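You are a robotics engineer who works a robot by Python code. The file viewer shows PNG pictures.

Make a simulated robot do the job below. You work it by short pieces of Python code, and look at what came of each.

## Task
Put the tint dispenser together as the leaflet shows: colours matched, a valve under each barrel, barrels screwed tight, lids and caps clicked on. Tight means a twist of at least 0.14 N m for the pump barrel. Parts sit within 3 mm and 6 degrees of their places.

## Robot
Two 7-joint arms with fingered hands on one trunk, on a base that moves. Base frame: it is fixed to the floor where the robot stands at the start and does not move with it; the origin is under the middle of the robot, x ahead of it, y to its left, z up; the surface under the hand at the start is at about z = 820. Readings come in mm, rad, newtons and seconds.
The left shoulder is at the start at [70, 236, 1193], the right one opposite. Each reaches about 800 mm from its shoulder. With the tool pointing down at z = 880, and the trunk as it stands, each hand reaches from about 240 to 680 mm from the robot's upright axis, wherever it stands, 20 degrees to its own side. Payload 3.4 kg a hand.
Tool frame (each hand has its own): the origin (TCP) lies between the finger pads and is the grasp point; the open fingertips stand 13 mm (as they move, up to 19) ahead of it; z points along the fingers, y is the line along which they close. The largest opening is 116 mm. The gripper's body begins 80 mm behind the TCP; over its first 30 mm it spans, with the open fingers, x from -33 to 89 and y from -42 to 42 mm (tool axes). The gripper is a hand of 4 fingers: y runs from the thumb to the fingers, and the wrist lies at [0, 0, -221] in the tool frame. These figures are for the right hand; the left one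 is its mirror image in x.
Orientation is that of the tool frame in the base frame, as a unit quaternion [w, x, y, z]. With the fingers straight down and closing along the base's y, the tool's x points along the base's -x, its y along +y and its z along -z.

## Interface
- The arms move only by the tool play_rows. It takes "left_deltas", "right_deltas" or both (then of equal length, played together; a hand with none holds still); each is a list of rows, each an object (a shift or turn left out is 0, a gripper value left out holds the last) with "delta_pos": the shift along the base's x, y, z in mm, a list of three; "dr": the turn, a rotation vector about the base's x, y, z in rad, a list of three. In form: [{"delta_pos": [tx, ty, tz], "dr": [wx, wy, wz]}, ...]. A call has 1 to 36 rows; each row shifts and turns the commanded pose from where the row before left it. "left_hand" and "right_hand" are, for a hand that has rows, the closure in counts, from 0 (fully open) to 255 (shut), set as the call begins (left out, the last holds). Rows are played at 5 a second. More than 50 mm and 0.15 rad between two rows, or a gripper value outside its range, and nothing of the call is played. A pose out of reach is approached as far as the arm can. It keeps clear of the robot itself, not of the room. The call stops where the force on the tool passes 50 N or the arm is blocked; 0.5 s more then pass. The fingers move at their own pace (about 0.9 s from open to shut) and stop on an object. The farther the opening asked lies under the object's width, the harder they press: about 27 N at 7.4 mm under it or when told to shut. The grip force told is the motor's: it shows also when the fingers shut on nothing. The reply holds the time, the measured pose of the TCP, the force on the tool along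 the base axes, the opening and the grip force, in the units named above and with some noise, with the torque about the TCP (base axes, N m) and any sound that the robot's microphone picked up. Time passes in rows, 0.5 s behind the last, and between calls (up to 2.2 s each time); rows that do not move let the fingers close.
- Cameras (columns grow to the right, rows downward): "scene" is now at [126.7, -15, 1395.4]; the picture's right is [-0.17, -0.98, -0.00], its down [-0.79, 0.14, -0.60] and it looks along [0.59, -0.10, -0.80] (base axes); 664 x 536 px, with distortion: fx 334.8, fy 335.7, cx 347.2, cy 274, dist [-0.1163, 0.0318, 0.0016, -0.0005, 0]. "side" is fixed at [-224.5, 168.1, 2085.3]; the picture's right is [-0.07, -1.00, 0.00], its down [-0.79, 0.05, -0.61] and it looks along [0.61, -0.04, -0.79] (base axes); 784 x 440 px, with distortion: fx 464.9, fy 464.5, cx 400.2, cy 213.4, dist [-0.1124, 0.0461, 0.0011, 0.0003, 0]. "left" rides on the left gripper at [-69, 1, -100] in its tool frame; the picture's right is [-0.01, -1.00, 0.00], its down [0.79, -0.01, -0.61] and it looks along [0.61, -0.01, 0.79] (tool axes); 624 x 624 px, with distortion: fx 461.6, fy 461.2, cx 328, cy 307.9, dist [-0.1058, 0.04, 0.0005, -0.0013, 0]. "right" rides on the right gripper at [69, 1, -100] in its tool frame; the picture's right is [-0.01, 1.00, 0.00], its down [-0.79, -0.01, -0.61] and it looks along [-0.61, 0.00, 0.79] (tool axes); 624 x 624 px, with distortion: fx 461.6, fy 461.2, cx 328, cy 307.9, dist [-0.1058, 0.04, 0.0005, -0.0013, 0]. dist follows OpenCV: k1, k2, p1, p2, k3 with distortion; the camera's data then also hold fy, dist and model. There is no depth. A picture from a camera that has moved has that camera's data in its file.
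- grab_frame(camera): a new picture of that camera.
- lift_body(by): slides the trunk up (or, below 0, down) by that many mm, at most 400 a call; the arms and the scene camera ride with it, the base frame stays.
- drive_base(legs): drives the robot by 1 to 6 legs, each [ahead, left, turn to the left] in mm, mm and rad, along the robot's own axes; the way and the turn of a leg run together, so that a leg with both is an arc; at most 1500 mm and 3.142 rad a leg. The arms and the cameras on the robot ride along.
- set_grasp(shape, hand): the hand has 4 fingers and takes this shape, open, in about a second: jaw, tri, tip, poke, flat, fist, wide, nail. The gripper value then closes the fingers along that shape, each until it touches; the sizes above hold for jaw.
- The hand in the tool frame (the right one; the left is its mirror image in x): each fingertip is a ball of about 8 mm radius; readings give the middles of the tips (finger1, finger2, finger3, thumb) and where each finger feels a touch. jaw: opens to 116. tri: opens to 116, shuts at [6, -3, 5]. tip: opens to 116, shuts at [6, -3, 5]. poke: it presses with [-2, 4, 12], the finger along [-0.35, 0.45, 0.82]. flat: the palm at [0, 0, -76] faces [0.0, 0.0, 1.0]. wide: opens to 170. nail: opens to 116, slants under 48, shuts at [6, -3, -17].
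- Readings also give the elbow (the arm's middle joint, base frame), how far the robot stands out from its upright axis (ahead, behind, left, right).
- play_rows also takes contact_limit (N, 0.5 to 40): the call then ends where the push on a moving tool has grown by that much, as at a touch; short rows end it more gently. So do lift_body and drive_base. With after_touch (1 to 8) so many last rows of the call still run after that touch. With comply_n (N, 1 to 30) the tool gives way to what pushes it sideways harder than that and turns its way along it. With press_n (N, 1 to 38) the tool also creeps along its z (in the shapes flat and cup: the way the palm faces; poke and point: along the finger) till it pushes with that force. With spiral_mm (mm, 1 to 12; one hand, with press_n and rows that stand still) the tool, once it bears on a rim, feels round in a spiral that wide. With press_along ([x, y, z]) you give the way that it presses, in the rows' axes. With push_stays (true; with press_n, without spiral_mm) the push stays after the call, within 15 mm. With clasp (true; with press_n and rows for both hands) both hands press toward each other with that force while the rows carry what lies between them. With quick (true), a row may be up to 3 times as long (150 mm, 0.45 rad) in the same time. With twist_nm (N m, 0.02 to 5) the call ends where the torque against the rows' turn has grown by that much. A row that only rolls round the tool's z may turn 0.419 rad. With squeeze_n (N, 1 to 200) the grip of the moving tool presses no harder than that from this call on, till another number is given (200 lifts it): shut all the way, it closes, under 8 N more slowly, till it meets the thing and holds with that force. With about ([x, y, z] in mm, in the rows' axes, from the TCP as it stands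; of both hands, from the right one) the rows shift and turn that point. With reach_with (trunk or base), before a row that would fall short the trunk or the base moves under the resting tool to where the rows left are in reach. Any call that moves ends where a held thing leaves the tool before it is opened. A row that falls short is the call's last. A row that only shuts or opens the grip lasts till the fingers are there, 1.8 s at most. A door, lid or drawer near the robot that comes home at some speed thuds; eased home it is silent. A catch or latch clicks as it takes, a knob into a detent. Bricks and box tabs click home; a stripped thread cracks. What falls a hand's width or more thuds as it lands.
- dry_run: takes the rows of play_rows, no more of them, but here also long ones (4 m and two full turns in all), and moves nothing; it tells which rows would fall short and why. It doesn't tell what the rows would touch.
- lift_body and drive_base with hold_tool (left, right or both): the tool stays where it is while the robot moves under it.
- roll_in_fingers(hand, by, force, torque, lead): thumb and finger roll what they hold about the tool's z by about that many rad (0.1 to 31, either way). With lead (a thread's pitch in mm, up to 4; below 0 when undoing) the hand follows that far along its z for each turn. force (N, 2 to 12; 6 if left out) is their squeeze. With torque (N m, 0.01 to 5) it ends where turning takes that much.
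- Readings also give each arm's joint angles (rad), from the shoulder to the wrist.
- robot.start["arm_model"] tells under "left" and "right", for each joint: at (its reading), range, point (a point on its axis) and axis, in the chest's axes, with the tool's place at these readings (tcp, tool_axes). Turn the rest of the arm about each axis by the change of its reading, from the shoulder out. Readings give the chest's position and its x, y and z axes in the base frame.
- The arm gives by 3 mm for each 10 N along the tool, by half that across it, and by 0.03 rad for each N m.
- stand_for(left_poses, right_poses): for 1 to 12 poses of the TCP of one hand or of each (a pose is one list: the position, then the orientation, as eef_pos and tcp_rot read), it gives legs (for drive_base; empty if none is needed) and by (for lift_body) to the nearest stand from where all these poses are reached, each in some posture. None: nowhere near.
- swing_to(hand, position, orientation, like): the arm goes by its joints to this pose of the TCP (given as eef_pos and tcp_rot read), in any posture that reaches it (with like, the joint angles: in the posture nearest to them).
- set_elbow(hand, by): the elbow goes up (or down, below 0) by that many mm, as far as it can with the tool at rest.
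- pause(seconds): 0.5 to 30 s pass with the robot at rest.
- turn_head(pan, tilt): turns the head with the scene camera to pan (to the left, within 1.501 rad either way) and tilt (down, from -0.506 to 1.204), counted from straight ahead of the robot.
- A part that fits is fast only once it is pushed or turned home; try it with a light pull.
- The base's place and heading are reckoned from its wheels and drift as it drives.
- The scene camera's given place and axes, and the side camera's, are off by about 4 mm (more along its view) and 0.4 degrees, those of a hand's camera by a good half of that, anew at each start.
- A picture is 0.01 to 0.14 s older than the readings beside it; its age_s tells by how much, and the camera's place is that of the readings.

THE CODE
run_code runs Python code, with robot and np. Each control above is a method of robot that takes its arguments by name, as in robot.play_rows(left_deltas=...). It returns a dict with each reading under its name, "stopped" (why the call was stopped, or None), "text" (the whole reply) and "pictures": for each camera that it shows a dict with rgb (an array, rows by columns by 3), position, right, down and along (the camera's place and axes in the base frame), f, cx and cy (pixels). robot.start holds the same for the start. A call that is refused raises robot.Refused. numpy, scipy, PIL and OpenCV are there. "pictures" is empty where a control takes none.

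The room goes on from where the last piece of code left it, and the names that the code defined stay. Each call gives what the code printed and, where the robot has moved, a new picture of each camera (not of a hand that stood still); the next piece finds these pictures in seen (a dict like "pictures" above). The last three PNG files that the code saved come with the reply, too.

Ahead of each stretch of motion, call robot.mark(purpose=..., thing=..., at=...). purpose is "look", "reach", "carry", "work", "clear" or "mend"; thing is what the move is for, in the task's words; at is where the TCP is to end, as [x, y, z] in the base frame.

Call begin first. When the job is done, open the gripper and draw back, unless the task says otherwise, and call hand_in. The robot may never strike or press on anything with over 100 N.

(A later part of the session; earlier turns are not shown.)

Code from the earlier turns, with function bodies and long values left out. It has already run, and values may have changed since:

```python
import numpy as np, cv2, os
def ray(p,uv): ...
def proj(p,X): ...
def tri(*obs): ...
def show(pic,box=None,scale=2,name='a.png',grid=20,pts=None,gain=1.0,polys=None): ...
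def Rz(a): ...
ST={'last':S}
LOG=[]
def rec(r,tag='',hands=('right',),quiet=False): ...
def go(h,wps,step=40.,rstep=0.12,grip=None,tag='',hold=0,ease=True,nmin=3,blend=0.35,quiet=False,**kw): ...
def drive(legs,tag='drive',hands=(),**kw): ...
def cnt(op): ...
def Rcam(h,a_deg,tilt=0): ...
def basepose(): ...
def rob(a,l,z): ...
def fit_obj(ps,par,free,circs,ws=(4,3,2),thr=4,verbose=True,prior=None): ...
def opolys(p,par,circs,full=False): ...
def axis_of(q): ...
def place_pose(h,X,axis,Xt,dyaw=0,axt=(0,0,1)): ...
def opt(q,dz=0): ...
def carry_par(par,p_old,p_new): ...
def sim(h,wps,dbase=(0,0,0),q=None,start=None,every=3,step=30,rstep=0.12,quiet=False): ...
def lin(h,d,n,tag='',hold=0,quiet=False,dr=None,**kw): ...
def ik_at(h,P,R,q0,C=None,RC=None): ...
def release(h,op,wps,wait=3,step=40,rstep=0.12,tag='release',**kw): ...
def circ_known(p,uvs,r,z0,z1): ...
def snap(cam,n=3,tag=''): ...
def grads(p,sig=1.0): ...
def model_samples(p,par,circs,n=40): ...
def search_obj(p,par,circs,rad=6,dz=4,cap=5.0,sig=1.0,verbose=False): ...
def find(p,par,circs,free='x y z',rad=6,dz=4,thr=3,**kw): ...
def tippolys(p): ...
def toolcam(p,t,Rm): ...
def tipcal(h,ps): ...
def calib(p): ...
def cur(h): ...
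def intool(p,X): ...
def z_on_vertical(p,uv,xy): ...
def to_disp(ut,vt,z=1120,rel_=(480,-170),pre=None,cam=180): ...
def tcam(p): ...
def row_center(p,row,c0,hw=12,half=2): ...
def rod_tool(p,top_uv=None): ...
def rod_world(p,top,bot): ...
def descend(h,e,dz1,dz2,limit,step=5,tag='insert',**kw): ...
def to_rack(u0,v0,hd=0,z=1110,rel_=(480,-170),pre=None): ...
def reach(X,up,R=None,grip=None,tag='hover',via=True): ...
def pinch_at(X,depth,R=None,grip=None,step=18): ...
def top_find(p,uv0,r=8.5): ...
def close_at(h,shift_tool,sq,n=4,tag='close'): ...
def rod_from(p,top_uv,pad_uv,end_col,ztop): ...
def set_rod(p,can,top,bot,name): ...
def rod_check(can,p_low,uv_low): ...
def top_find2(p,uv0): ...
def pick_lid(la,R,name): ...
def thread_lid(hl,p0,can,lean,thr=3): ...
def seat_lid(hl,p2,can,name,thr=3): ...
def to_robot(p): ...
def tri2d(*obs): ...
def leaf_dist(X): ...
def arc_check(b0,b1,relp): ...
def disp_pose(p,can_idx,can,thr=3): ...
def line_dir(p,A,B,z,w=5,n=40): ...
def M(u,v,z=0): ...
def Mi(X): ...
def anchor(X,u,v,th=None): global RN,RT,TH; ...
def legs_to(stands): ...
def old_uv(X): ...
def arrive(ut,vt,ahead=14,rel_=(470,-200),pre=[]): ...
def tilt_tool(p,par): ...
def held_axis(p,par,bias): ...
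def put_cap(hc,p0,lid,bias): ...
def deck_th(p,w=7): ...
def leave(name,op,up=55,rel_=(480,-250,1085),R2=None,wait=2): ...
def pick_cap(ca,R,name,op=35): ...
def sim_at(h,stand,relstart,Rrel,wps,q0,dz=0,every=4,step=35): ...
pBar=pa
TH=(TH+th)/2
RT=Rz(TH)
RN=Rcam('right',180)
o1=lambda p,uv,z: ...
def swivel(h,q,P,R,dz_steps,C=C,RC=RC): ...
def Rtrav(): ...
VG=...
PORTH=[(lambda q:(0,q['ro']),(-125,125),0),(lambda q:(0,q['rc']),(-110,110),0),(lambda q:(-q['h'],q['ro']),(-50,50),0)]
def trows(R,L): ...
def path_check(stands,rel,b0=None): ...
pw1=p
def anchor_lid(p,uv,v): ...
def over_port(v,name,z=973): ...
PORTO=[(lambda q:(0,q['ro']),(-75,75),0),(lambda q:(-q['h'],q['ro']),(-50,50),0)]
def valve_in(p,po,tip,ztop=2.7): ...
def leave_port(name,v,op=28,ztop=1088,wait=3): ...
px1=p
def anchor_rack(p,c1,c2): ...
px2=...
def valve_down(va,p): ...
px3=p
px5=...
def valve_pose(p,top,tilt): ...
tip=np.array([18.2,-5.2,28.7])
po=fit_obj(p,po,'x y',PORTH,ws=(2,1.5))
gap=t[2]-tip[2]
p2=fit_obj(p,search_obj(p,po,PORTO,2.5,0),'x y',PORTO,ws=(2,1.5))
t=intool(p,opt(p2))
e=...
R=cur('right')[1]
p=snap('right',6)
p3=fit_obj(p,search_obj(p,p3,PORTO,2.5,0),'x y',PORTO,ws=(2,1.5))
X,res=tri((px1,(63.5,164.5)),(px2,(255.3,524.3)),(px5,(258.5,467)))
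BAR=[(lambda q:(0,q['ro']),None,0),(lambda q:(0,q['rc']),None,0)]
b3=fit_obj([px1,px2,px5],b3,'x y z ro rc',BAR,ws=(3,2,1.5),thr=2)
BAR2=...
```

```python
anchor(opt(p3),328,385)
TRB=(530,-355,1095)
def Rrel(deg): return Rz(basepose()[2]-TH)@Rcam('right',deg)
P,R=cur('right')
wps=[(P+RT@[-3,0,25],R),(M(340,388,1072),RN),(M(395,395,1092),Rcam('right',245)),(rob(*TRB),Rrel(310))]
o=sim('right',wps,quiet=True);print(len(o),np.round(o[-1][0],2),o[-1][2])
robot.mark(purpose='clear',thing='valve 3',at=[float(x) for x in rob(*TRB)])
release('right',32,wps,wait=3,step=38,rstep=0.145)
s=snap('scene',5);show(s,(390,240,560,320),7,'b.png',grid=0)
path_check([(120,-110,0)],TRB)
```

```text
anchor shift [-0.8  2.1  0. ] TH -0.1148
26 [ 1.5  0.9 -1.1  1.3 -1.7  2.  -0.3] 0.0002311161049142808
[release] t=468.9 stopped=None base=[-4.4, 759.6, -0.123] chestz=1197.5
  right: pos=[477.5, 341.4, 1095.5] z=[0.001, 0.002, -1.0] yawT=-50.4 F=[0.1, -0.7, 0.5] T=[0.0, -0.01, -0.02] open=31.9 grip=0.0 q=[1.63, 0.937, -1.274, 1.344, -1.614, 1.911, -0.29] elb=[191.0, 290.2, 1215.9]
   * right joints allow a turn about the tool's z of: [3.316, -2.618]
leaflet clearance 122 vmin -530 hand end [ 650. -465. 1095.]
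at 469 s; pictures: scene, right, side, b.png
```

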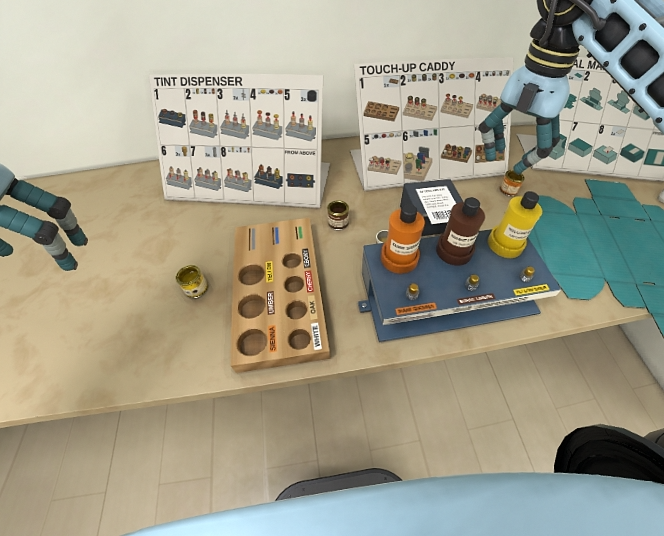

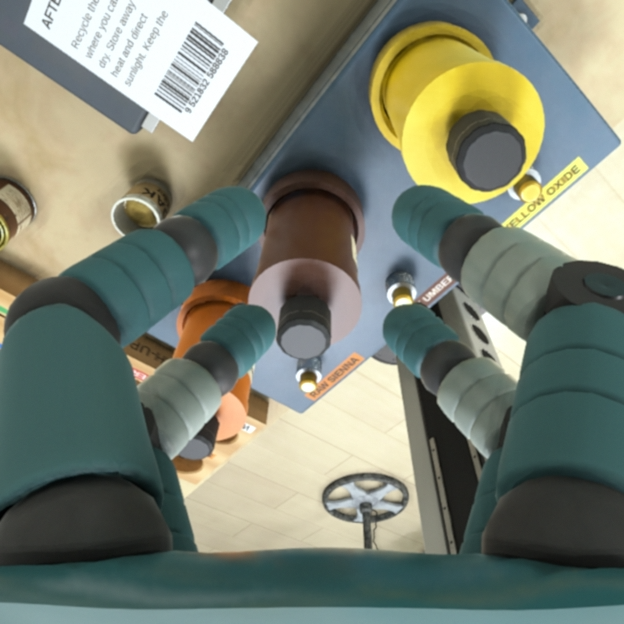

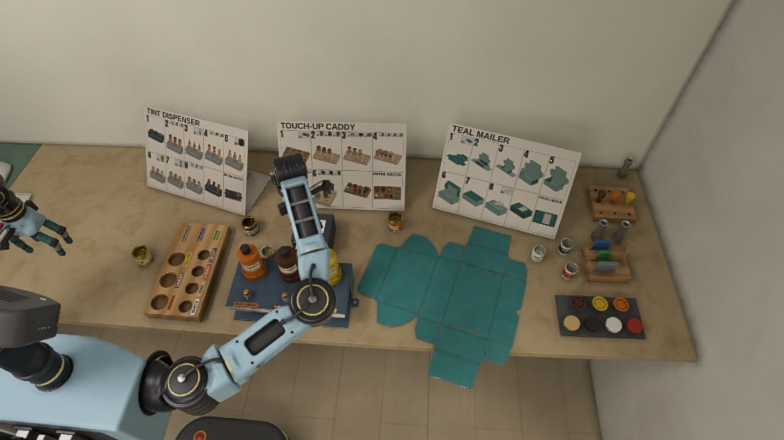

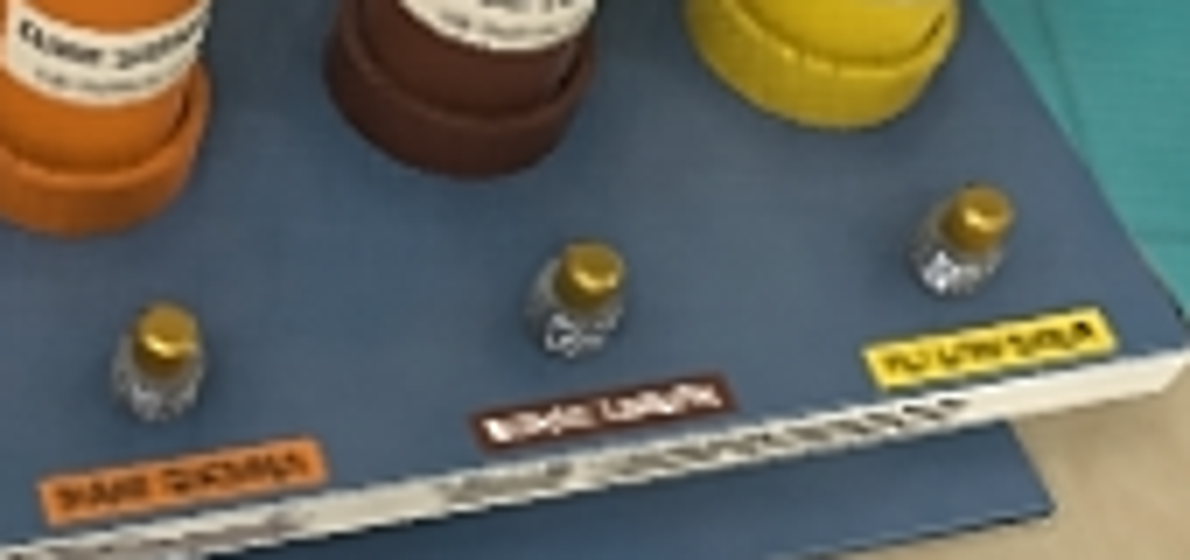

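```python
for tag,r in LOG:
    if tag.startswith('close') or 'grip' in tag: print(tag,r['t'],r.get('right_shape'),r.get('right_opening'),r.get('right_finger_force'),r.get('right_fingertips'),r.get('right_touch'))
d=robot.dry_run(right_deltas=[{'delta_pos':[0,0,20]},{'delta_pos':[0,0,20]},{'delta_pos':[0,0,10]}]);print(d['text'])
```

```text
close 11.7 jaw 39.7 14.3 [[18.6, 30.4, 4.1], [-18.9, 25.2, 4.3], [-19.1, -22.8, 3.8], [18.6, -28.2, 3.9]] [[15.7, 25.8, 4.0], [-14.9, 20.5, 3.3], [-15.8, -18.8, 4.1], [17.9, -22.7, 3.6]]
close 48.4 jaw 74.5 0.0 [[19.3, 45.8, 4.5], [-18.6, 46.6, 5.4], [-18.6, -46.1, 5.5], [19.0, -46.1, 4.2]] None
close 72.5 jaw 74.5 0.0 [[19.3, 45.8, 4.5], [-18.6, 46.6, 5.4], [-18.6, -46.1, 5.5], [19.0, -46.1, 4.2]] None
close 98.6 tip 2.5 9.9 [[19.3, 10.4, 3.7], [-19.1, 5.8, 2.6], [-18.4, -5.3, 3.1], [19.0, -8.0, 4.3]] [[17.3, 4.7, 3.6], None, None, [17.9, -3.1, 4.7]]
close 128.9 tip 5.3 2.7 [[18.4, 10.0, 4.9], [-18.9, 7.5, 4.2], [-18.7, -8.0, 3.5], [19.2, -13.1, 4.9]] None
close 159.0 tip 3.5 9.9 [[19.4, 10.5, 4.4], [-19.1, 4.2, 4.1], [-19.2, -7.2, 4.5], [17.3, -8.4, 4.0]] [[17.5, 4.0, 3.1], None, None, [18.4, -4.4, 4.4]]
close 186.3 jaw 41.0 14.8 [[18.6, 29.2, 4.3], [-18.8, 28.0, 3.8], [-18.5, -27.8, 4.2], [19.4, -26.4, 4.5]] [[16.7, 24.4, 3.9], [-15.1, 25.1, 4.3], [-17.6, -23.2, 3.7], [15.5, -23.9, 4.2]]
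close 212.1 jaw 39.6 15.1 [[18.6, 27.2, 3.4], [-18.0, 29.0, 5.7], [-18.6, -26.8, 4.5], [19.1, -25.6, 4.0]] [[15.9, 24.1, 4.2], [-16.8, 24.2, 5.1], [-16.6, -22.4, 4.6], [16.0, -22.2, 4.3]]
close 246.3 jaw 41.4 15.5 [[19.2, 28.9, 3.7], [-18.8, 27.7, 4.1], [-18.8, -27.9, 3.7], [19.0, -26.7, 4.5]] [[18.5, 24.1, 3.8], [-15.0, 24.0, 4.1], [-17.6, -23.2, 4.4], [15.7, -23.0, 4.2]]
close 284.9 tip 15.5 15.4 [[19.2, 18.0, 3.7], [-19.4, 4.0, 2.8], [-18.8, -5.6, 2.5], [18.5, -18.5, 3.4]] [[18.9, 13.4, 3.6], None, None, [17.7, -11.8, 3.9]]
close 312.4 tip 13.6 14.4 [[19.1, 18.7, 5.2], [-19.2, 4.8, 4.0], [-19.2, -5.9, 3.5], [18.7, -16.1, 4.0]] [[18.0, 14.0, 4.7], None, None, [18.6, -11.1, 4.4]]
close 341.1 tip 13.3 14.5 [[18.7, 20.5, 4.5], [-19.1, 5.1, 4.9], [-19.2, -6.0, 3.9], [19.6, -16.8, 3.6]] [[18.3, 14.3, 4.8], None, None, [18.6, -11.6, 4.2]]
close 371.7 tip 7.3 7.9 [[19.4, 13.2, 3.4], [-18.7, 5.6, 3.7], [-19.1, -6.4, 3.5], [19.1, -12.4, 4.2]] [[18.6, 7.4, 4.2], None, None, [19.0, -6.3, 3.7]]
close 408.4 tip 6.6 4.0 [[18.7, 14.8, 4.4], [-18.6, 6.9, 5.0], [-18.5, -5.6, 4.1], [19.1, -11.2, 4.2]] [[18.6, 8.8, 4.2], None, None, [19.4, -8.6, 7.7]]
close 442.3 tip 11.3 4.3 [[18.9, 9.3, 3.9], [-18.9, 6.1, 3.4], [-19.1, -6.0, 3.6], [18.1, -17.1, 4.4]] [[18.7, 4.3, 5.0], None, None, [19.8, -11.7, 3.3]]
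every row is in reach
right fingertips at the last pose, as now bent (base frame): [[468.0, 312.0, 1140.0], [447.0, 344.0, 1140.0], [488.0, 370.0, 1140.0], [508.0, 338.0, 1141.0]]
at 469 s; pictures: scene, side
```

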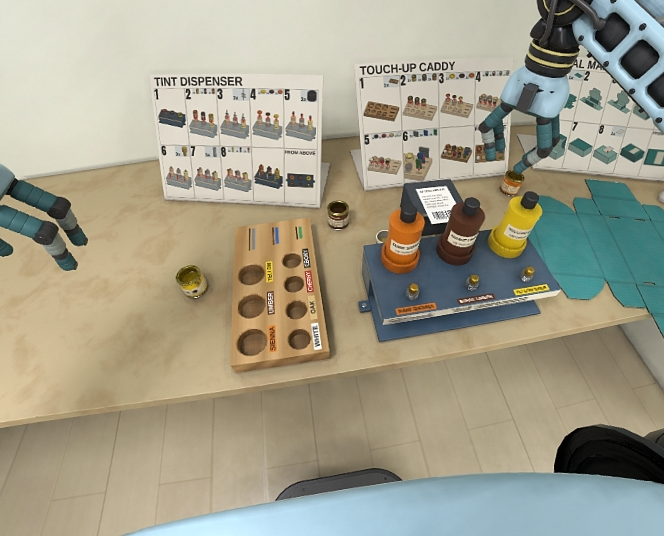

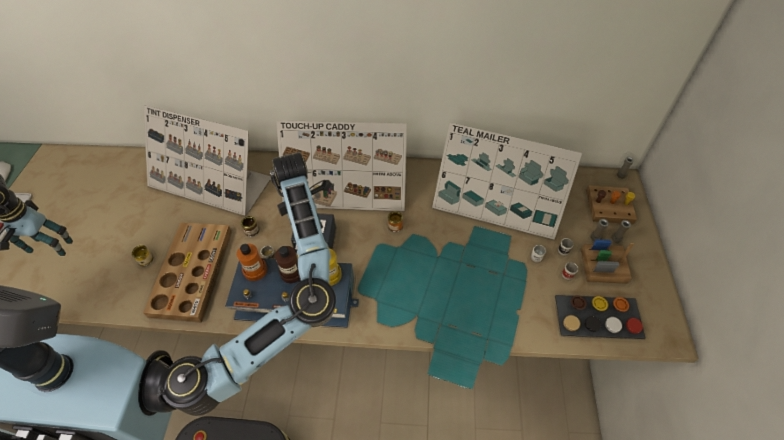

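```python
ST['thing']='barrel 1'
robot.mark(purpose='reach',thing='barrel 1',at=[float(x) for x in M(660,-460,903)])
rec(robot.set_grasp(shape='jaw',hand='right'),'jaw')
drive(legs_to([(120,-110,0)]),hands=('right',))
p=snap('right',5);pg1=p
print(Mi(cur('right')[0]))
show(p,(0,0,624,400),2.2,'a.png',grid=20,pts=proj(p,np.array([M(660,-460,906),M(658,-533,906)])))
```

```text
[jaw] t=469.8 stopped=None base=[-4.4, 759.6, -0.123] chestz=1197.7
  right: pos=[477.7, 341.5, 1095.6] z=[-0.001, 0.003, -1.0] yawT=-50.4 F=[0.4, 0.6, 0.7] T=[0.0, 0.04, 0.0] open=115.8 grip=0.1 q=[1.632, 0.935, -1.274, 1.342, -1.613, 1.913, -0.291] elb=[189.5, 290.8, 1216.2]
[drive] t=474.9 stopped=None base=[91.6, -167.2, -0.106] chestz=1198.4
  right: pos=[582.7, -575.4, 1096.4] z=[-0.001, 0.003, -1.0] yawT=-49.9 F=[0.1, -0.3, -0.2] T=[0.02, -0.03, 0.0] open=116.1 grip=0.1 q=[1.63, 0.937, -1.274, 1.344, -1.613, 1.913, -0.291] elb=[296.6, -633.5, 1217.8]
[ 656.6 -469.5 1096.1]
at 475 s; pictures: scene, right, left, side, a.png
```

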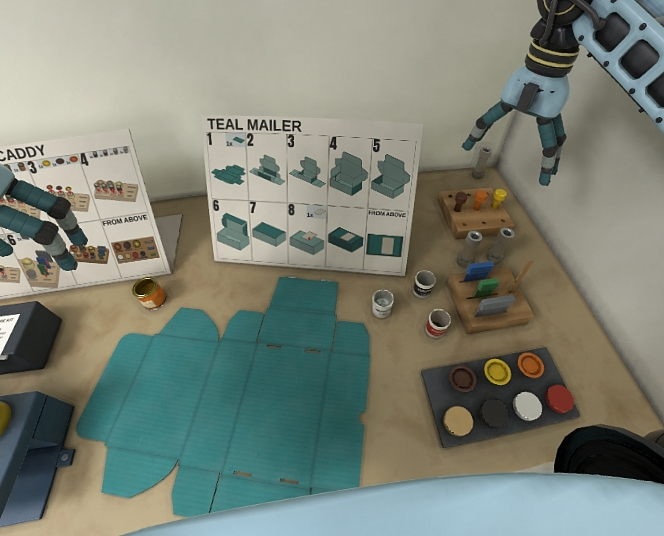

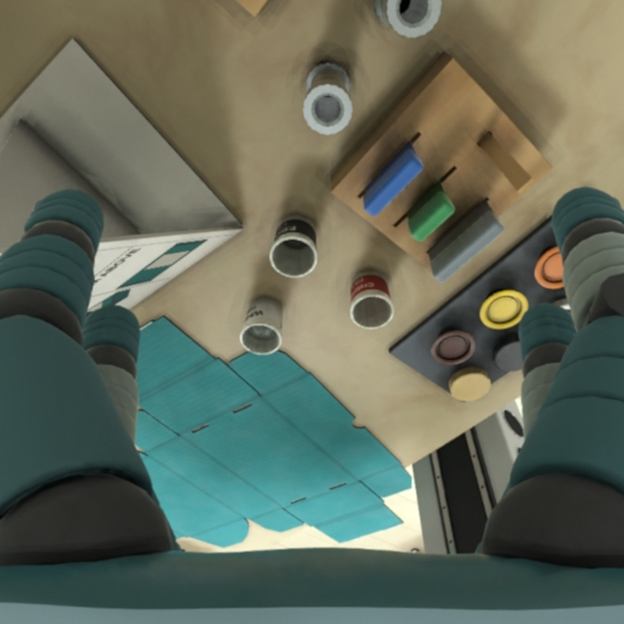

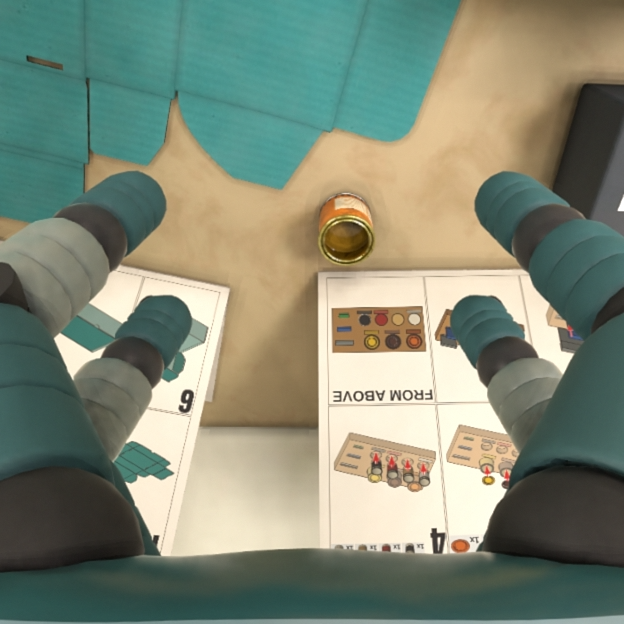

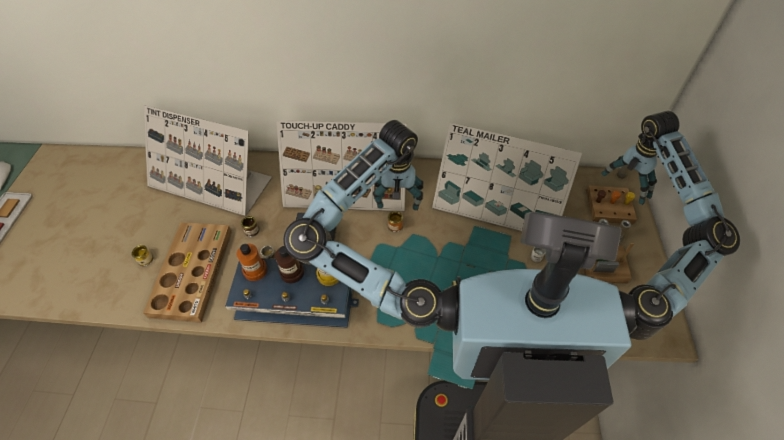

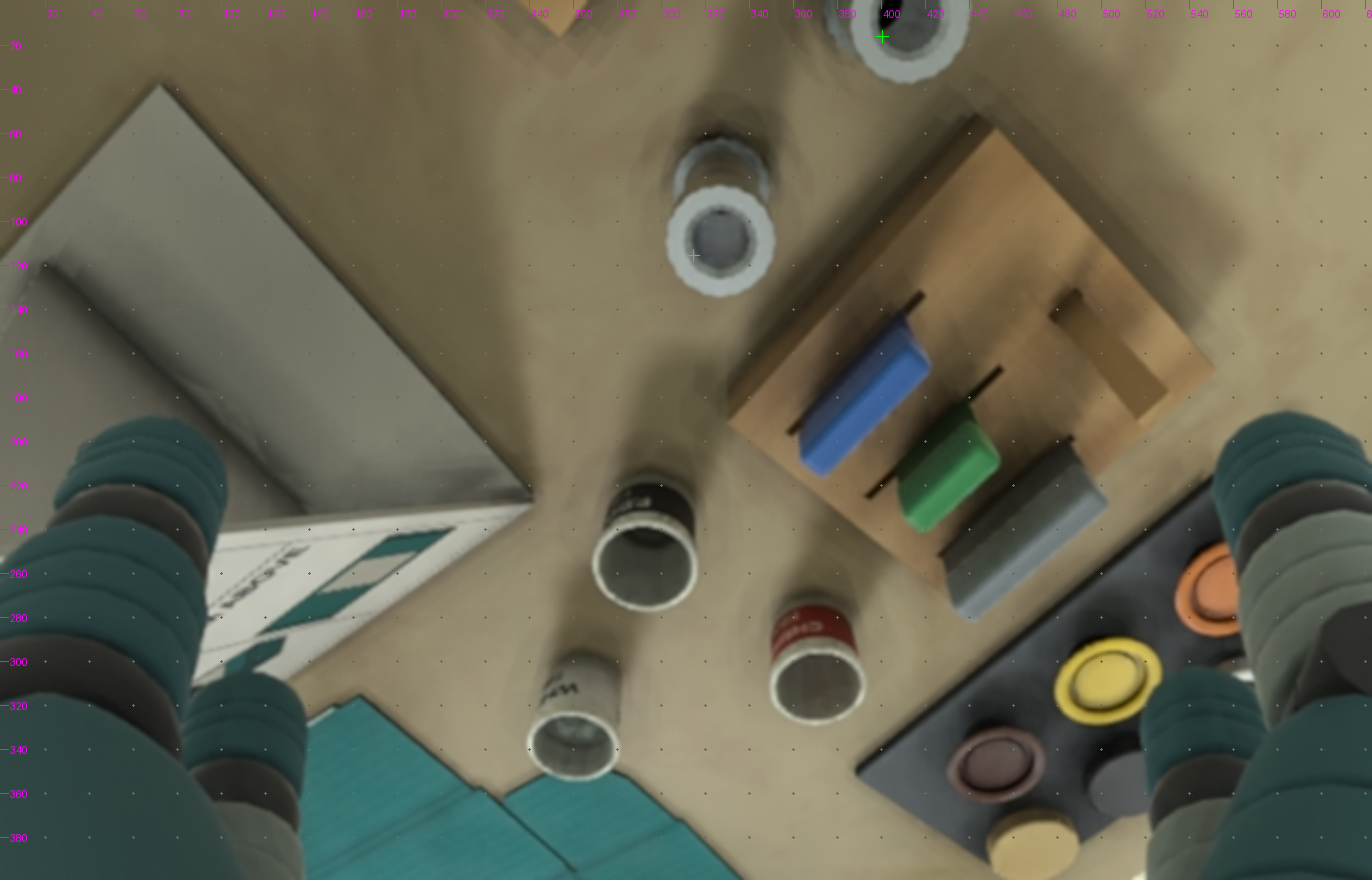

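```python
X=o1(p,(326.5,108.5),906);B0=dict(ro=14.85,rc=9.93,k=17.,n=69.,rn=15.6,rb=12.3,H=85.)
ba=find(p,dict(B0,x=X[0],y=X[1],z=906.),BAR,free='x y',rad=3);print(Mi(opt(ba)),Mi(opt(fit_obj(p,ba,'x y z',BAR))))
X2=o1(p,(413,10),906);print('barrel 2',Mi(X2))
anchor(opt(ba),660,-460);print('barrel 2',Mi(X2))
RB=Rcam('right',70)
Ph=opt(ba)+[0,0,30]
wps=[((cur('right')[0]+Ph)/2,Rcam('right',10)),(Ph,RB)]
o=sim('right',wps,quiet=True);print(np.round(o[-1][0],2),o[-1][2],min(Mi(x[1][3])[1] for x in o))
robot.mark(purpose='reach',thing='barrel 1',at=[float(x) for x in opt(ba)-[0,0,3]])
go('right',wps,step=35,rstep=0.145,grip=cnt(28),tag='hover')
p=snap('right',6);pg2=p
bb=find(p,ba,BAR,free='x y z',rad=4,dz=2);print(intool(p,opt(bb)),Mi(opt(bb)))
show(p,(220,100,440,360),4,'a.png',grid=0,polys=opolys(p,bb,BAR2))
```

```text
{'ro': 14.85, 'rc': 9.93, 'k': 17.0, 'n': 69.0, 'rn': 15.6, 'rb': 12.3, 'H': 85.0, 'x': 581.86, 'y': -574.12, 'z': 906.0} n 95 inl 92 med 0.17
{'ro': 14.85, 'rc': 9.93, 'k': 17.0, 'n': 69.0, 'rn': 15.6, 'rb': 12.3, 'H': 85.0, 'x': 581.78, 'y': -574.01, 'z': 905.48} n 93 inl 89 med 0.19
[ 656.3 -467.7  906. ] [ 656.3 -467.6  905.5]
barrel 2 [ 654.8 -539.5  906. ]
anchor shift [-3.7 -7.7  0. ] TH -0.1148
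barrel 2 [ 658.5 -531.8  906. ]
[ 1.4  1.  -1.4  1.4 -1.7  1.5 -2.4] 0.01985706694189517 -557.1146090620588
[hover] t=478.8 stopped=None base=[91.6, -167.1, -0.106] chestz=1197.2
  right: pos=[581.7, -574.4, 934.5] z=[-0.008, -0.003, -1.0] yawT=70.2 F=[0.7, -0.1, 0.1] T=[-0.03, 0.04, -0.01] open=28.6 grip=0.0 q=[1.344, 0.99, -1.372, 1.422, -1.695, 1.564, -2.368] elb=[282.1, -640.3, 1165.8]
   * right joints allow a turn about the tool's z of: [5.411, -0.524]
{'ro': 14.85, 'rc': 9.93, 'k': 17.0, 'n': 69.0, 'rn': 15.6, 'rb': 12.3, 'H': 85.0, 'x': 581.88, 'y': -573.35, 'z': 907.05} n 79 inl 71 med 0.34
[ 1.7 -0.3 28.1] [ 659.9 -459.2  907. ]
at 479 s; pictures: scene, right, side, a.png
```

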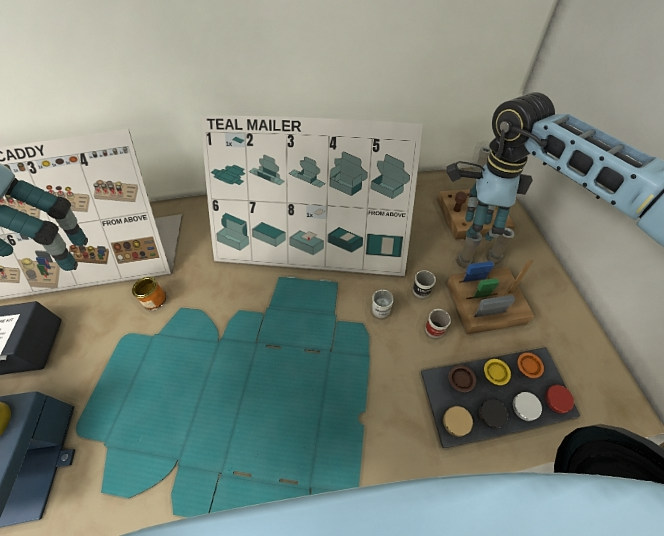

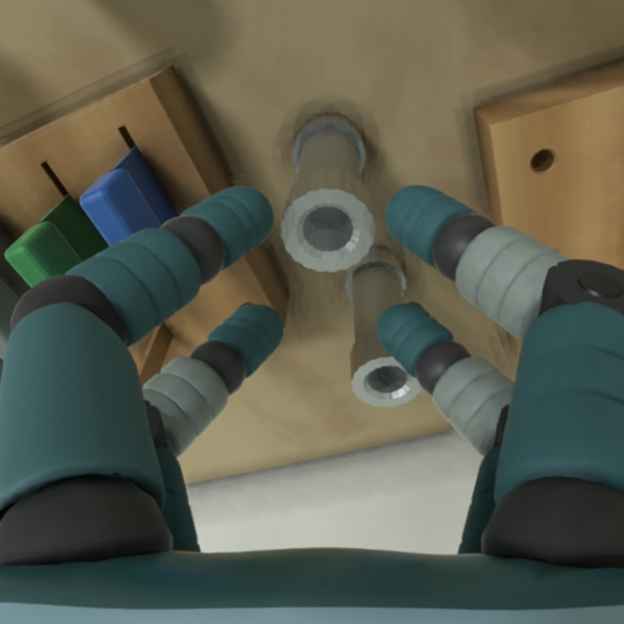

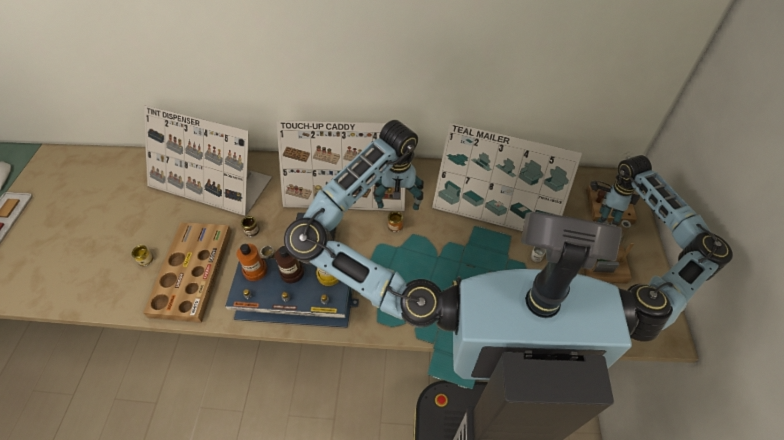

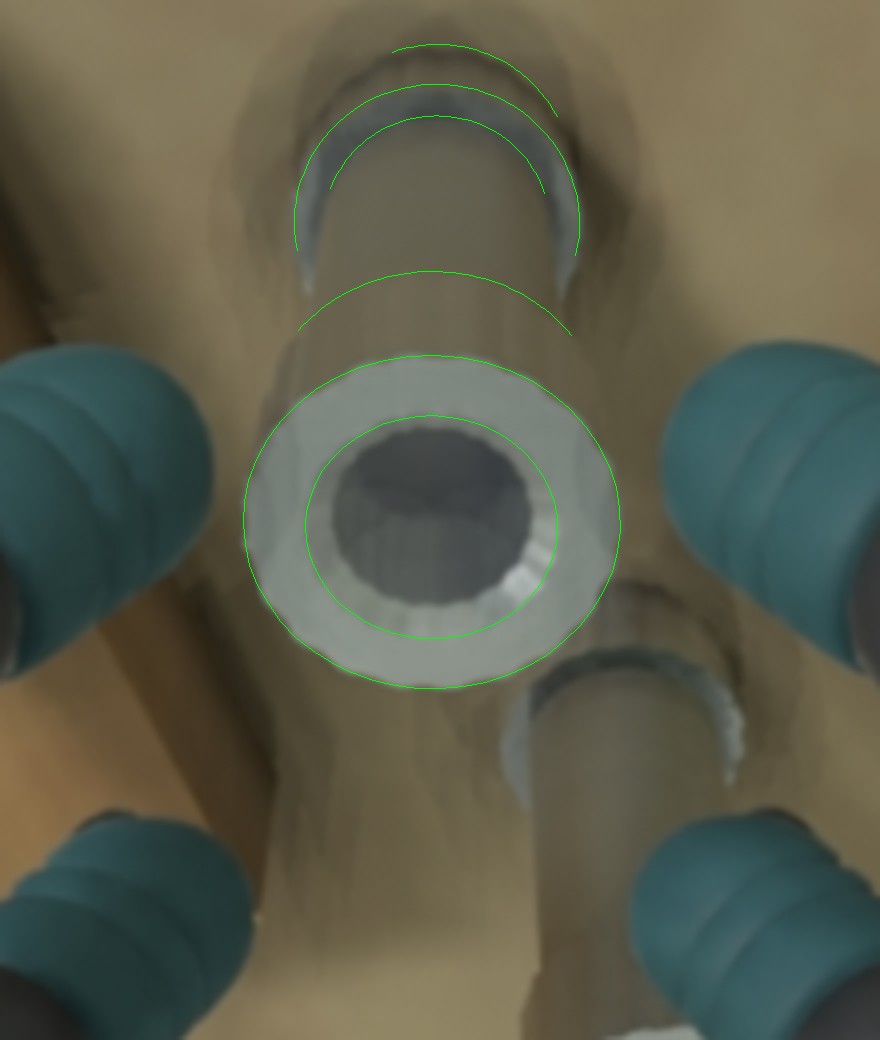

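```python
bb['z']=906.3;bb=fit_obj(p,bb,'x y',BAR,ws=(2,1.5))
tg=opt(bb)-[0,0,5]
go('right',[(tg+[0,0,15],RB),(tg,RB)],step=15,tag='down')
p=snap('right',6);pg3=p
bc=find(p,bb,BAR,free='x y z',rad=3,dz=2);t=intool(p,opt(bc));print(t,Mi(opt(bc)))
NUT=[(lambda q:(-q['n'],q['rn']),(-100,100),0),(lambda q:(-q['n'],q['rb']),(-70,70),0)]
bn=fit_obj(p,bc,'n rn rb',NUT,ws=(3,2,1.5),thr=2)
show(p,(220,100,440,360),4,'a.png',grid=0,polys=opolys(p,bn,BAR2))
```

```text
{'ro': 14.85, 'rc': 9.93, 'k': 17.0, 'n': 69.0, 'rn': 15.6, 'rb': 12.3, 'H': 85.0, 'x': 581.67, 'y': -573.71, 'z': 906.3} n 76 inl 69 med 0.36
[down] t=480.2 stopped=None base=[91.6, -167.1, -0.106] chestz=1197.2
  right: pos=[580.6, -572.3, 901.7] z=[0.002, 0.004, -1.0] yawT=70.2 F=[-0.4, 0.1, 0.9] T=[0.0, -0.02, 0.02] open=28.6 grip=0.0 q=[1.285, 0.984, -1.388, 1.408, -1.716, 1.482, -2.374] elb=[283.1, -638.7, 1153.2]
   * right joints allow a turn about the tool's z of: [5.411, -0.524]
{'ro': 14.85, 'rc': 9.93, 'k': 17.0, 'n': 69.0, 'rn': 15.6, 'rb': 12.3, 'H': 85.0, 'x': 581.97, 'y': -571.92, 'z': 906.18} n 86 inl 73 med 0.39
[ 1. -0. -5.] [ 659.9 -457.8  906.2]
{'ro': 14.85, 'rc': 9.93, 'k': 17.0, 'n': 66.69, 'rn': 15.71, 'rb': 12.37, 'H': 85.0, 'x': 581.97, 'y': -571.92, 'z': 906.18} n 86 inl 74 med 0.34
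at 480 s; pictures: scene, right, side, a.png
```

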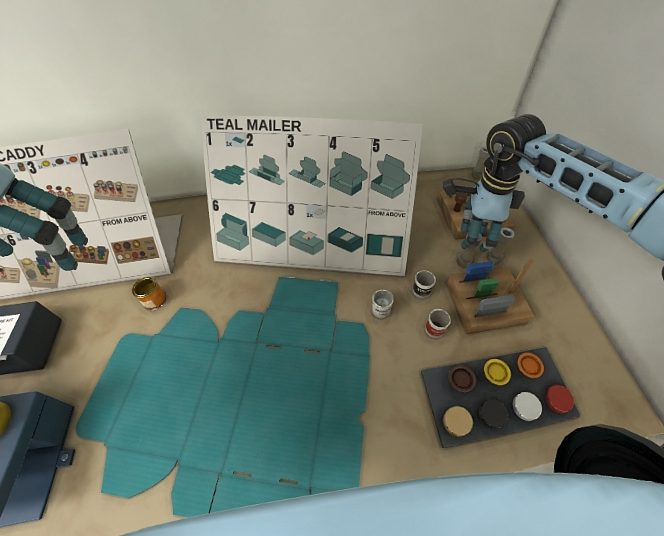

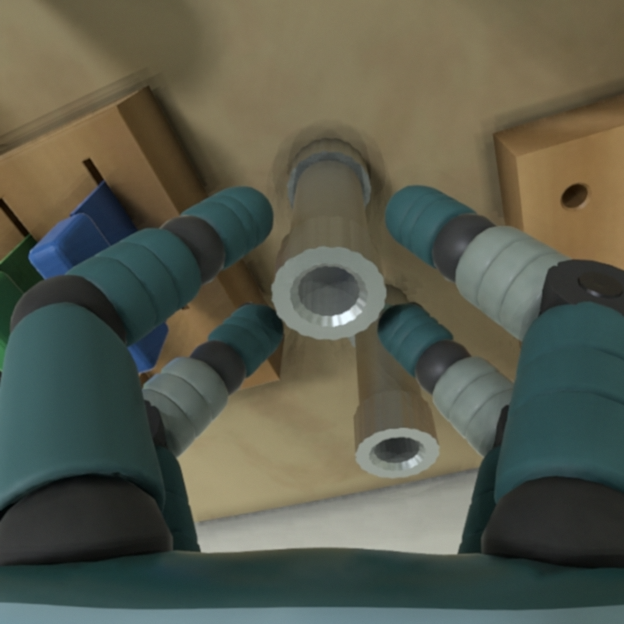

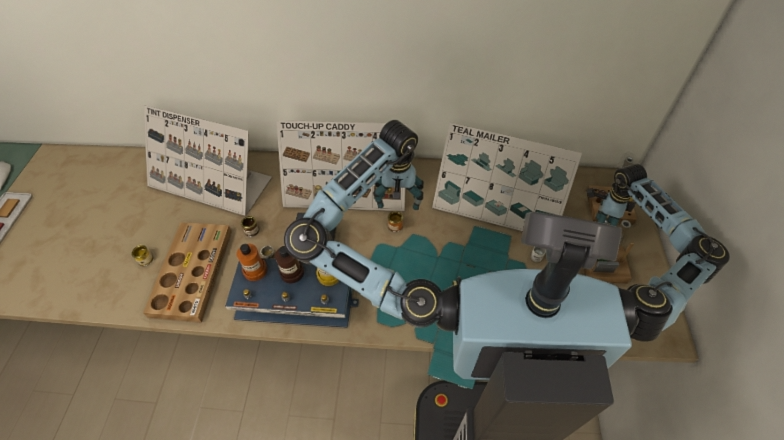

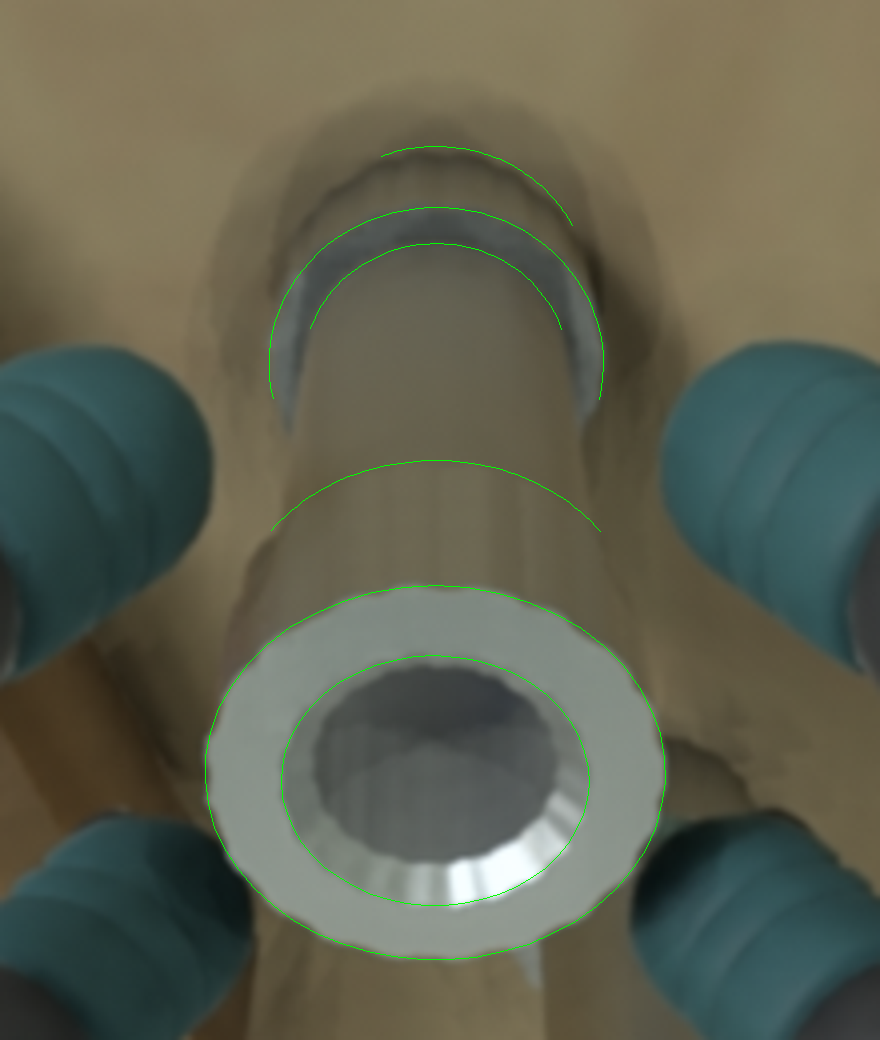

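```python
r=close_at('right',(0.9,0,0),14,n=5)
print(r.get('right_fingertips'))
p=snap('right',6);pg4=p
BH=BAR+NUT
bd=fit_obj(p,bn,'x y ax ay' ,BH,ws=(3,2,1.5),thr=2) if 'ax' in bn else fit_obj(p,dict(bn,ax=0.,ay=0.),'x y ax ay',BH,ws=(3,2,1.5),thr=2)
print(intool(p,opt(bd)),intool(p,opt(bd,-85)))
show(p,(220,100,440,380),4,'a.png',grid=0,polys=opolys(p,bd,BH))
```

```text
[close] t=482.9 stopped=None base=[91.6, -167.1, -0.106] chestz=1197.2
  right: pos=[582.0, -572.0, 901.5] z=[0.002, 0.004, -1.0] yawT=70.2 F=[0.6, -0.7, 0.2] T=[0.02, -0.03, 0.01] open=2.7 grip=13.1 q=[1.283, 0.983, -1.388, 1.408, -1.716, 1.482, -2.372] elb=[282.6, -640.3, 1151.5]
   * left_mean force: [-0.21, 0.06, 0.09]
   * right_mean force: [-0.02, 0.26, -0.05]
   * right_touch: [[14.6, 5.5, 2.6], [-14.7, 6.1, 3.4], [-13.5, -5.7, 4.2], [14.8, -2.1, 2.1]]
   * right joints allow a turn about the tool's z of: [5.411, -0.524]
[[19.8, 7.3, 2.7], [-19.7, 7.9, 3.6], [-19.0, -8.6, 4.4], [18.2, -4.8, 2.7]]
{'ro': 14.85, 'rc': 9.93, 'k': 17.0, 'n': 66.69, 'rn': 15.71, 'rb': 12.37, 'H': 85.0, 'x': 581.93, 'y': -573.01, 'z': 906.18, 'ax': -2.18, 'ay': -0.86} n 126 inl 73 med 0.46
[-0.4 -0.1 -4.6] [ 0.7  1.2 80.4]
at 483 s; pictures: scene, right, side, a.png
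```

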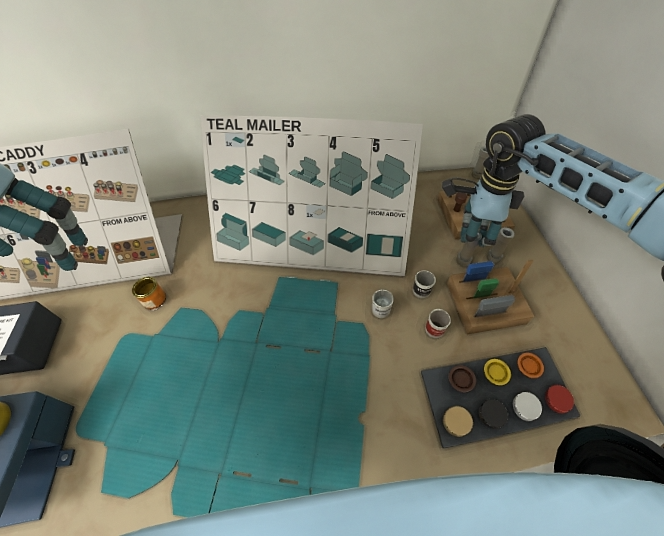

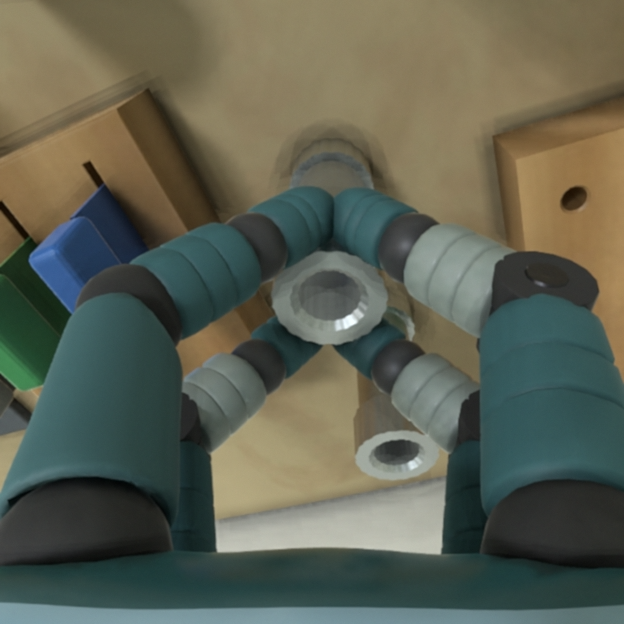

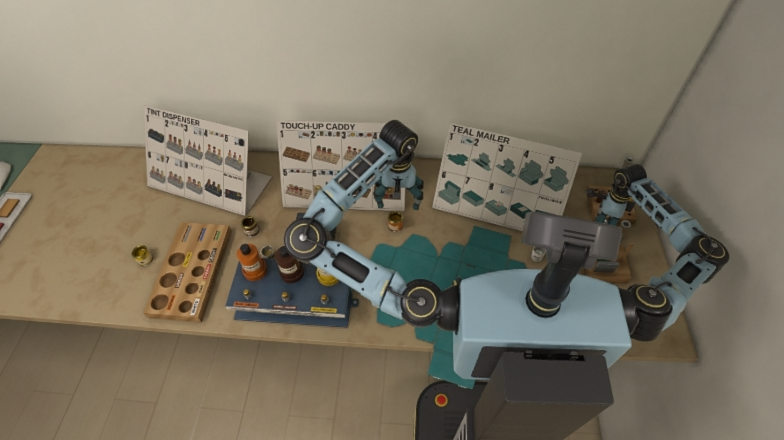

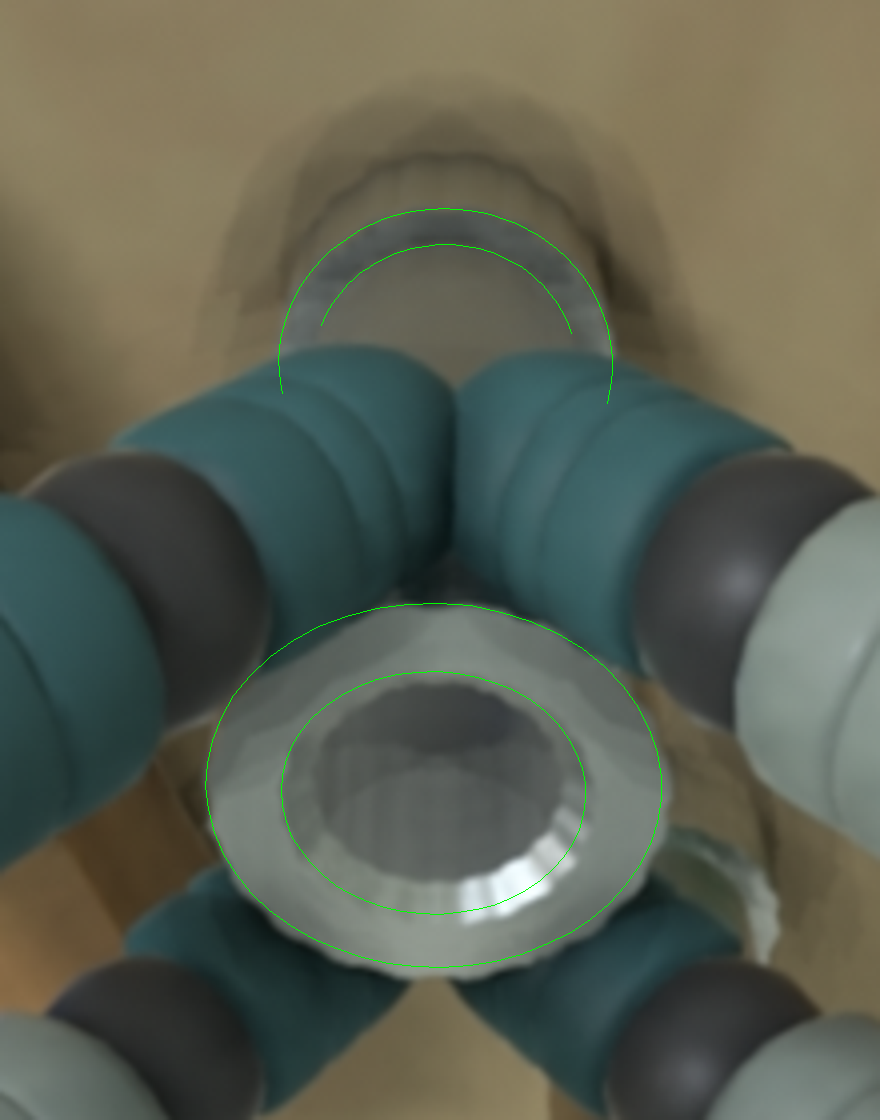

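```python
robot.mark(purpose='carry',thing='barrel 1',at=[float(x) for x in M(328,605,1000)])
r=rec(robot.play_rows(right_deltas=[{'delta_pos':[0,0,z]} for z in (5.,10.,15.,20.,20.,15.,0,0,0)]),'lift')
p=snap('right',6);pg5=p
BH2=[(lambda q:(0,q['ro']),(35,325),0),(lambda q:(0,q['rc']),None,0),(lambda q:(-q['n'],q['rn']),(-70,70),0),(lambda q:(-q['n'],q['rb']),(-60,60),0),(lambda q:(-q['H'],q['rn']),(-60,60),0)]
be=carry_par(bd,pg4,p);be=fit_obj(p,search_obj(p,be,BH2[:2],2,0),'x y z ax ay',BH2,ws=(3,2,1.5),thr=2)
print(intool(p,opt(be)),intool(p,opt(be,-85)))
show(p,(220,100,440,380),4,'a.png',grid=0,polys=opolys(p,be,BH2))
# floor thing seen at t=468.9: same hand orientation as pg1, base then at (-4.4,759.6,-0.123)
d=ray(pg1,np.array([[365.,498.]])).reshape(-1);o=np.array(pg1['position']);b1=np.array(pg1['read']['robot x, y, heading'])
G=Rz(-0.123-b1[2]);o2=G@(o-[b1[0],b1[1],0])+[-4.4,759.6,0];d2=G@d
print('floor thing',Mi(o2+d2*(30-o2[2])/d2[2]))
```

```text
[lift] t=484.9 stopped=None base=[91.6, -167.1, -0.106] chestz=1196.8
  right: pos=[582.5, -573.1, 986.9] z=[0.002, 0.004, -1.0] yawT=70.2 F=[-0.4, 0.5, -1.0] T=[0.0, 0.02, -0.02] open=1.9 grip=14.1 q=[1.457, 1.004, -1.374, 1.445, -1.642, 1.656, -2.358] elb=[282.6, -641.0, 1183.1]
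   * left_mean force: [-0.13, 0.03, -0.25]
   * right_mean force: [-0.33, -0.02, -0.17]
   * right_touch: [[15.7, 5.3, 3.3], [-13.9, 2.8, 3.1], [-13.7, -4.0, 3.5], [16.3, -2.2, 3.2]]
   * right joints allow a turn about the tool's z of: [5.236, -0.524]
{'ro': 14.85, 'rc': 9.93, 'k': 17.0, 'n': 66.69, 'rn': 15.71, 'rb': 12.37, 'H': 85.0, 'x': 582.82, 'y': -570.98, 'z': 994.49, 'ax': 0.58, 'ay': 1.9} n 208 inl 137 med 0.51
[ 2.2 -0.8 -7.9] [ 0.1 -0.6 77.1]
floor thing [-932.9 1881.6   30. ]
at 485 s; pictures: scene, right, side, a.png
```

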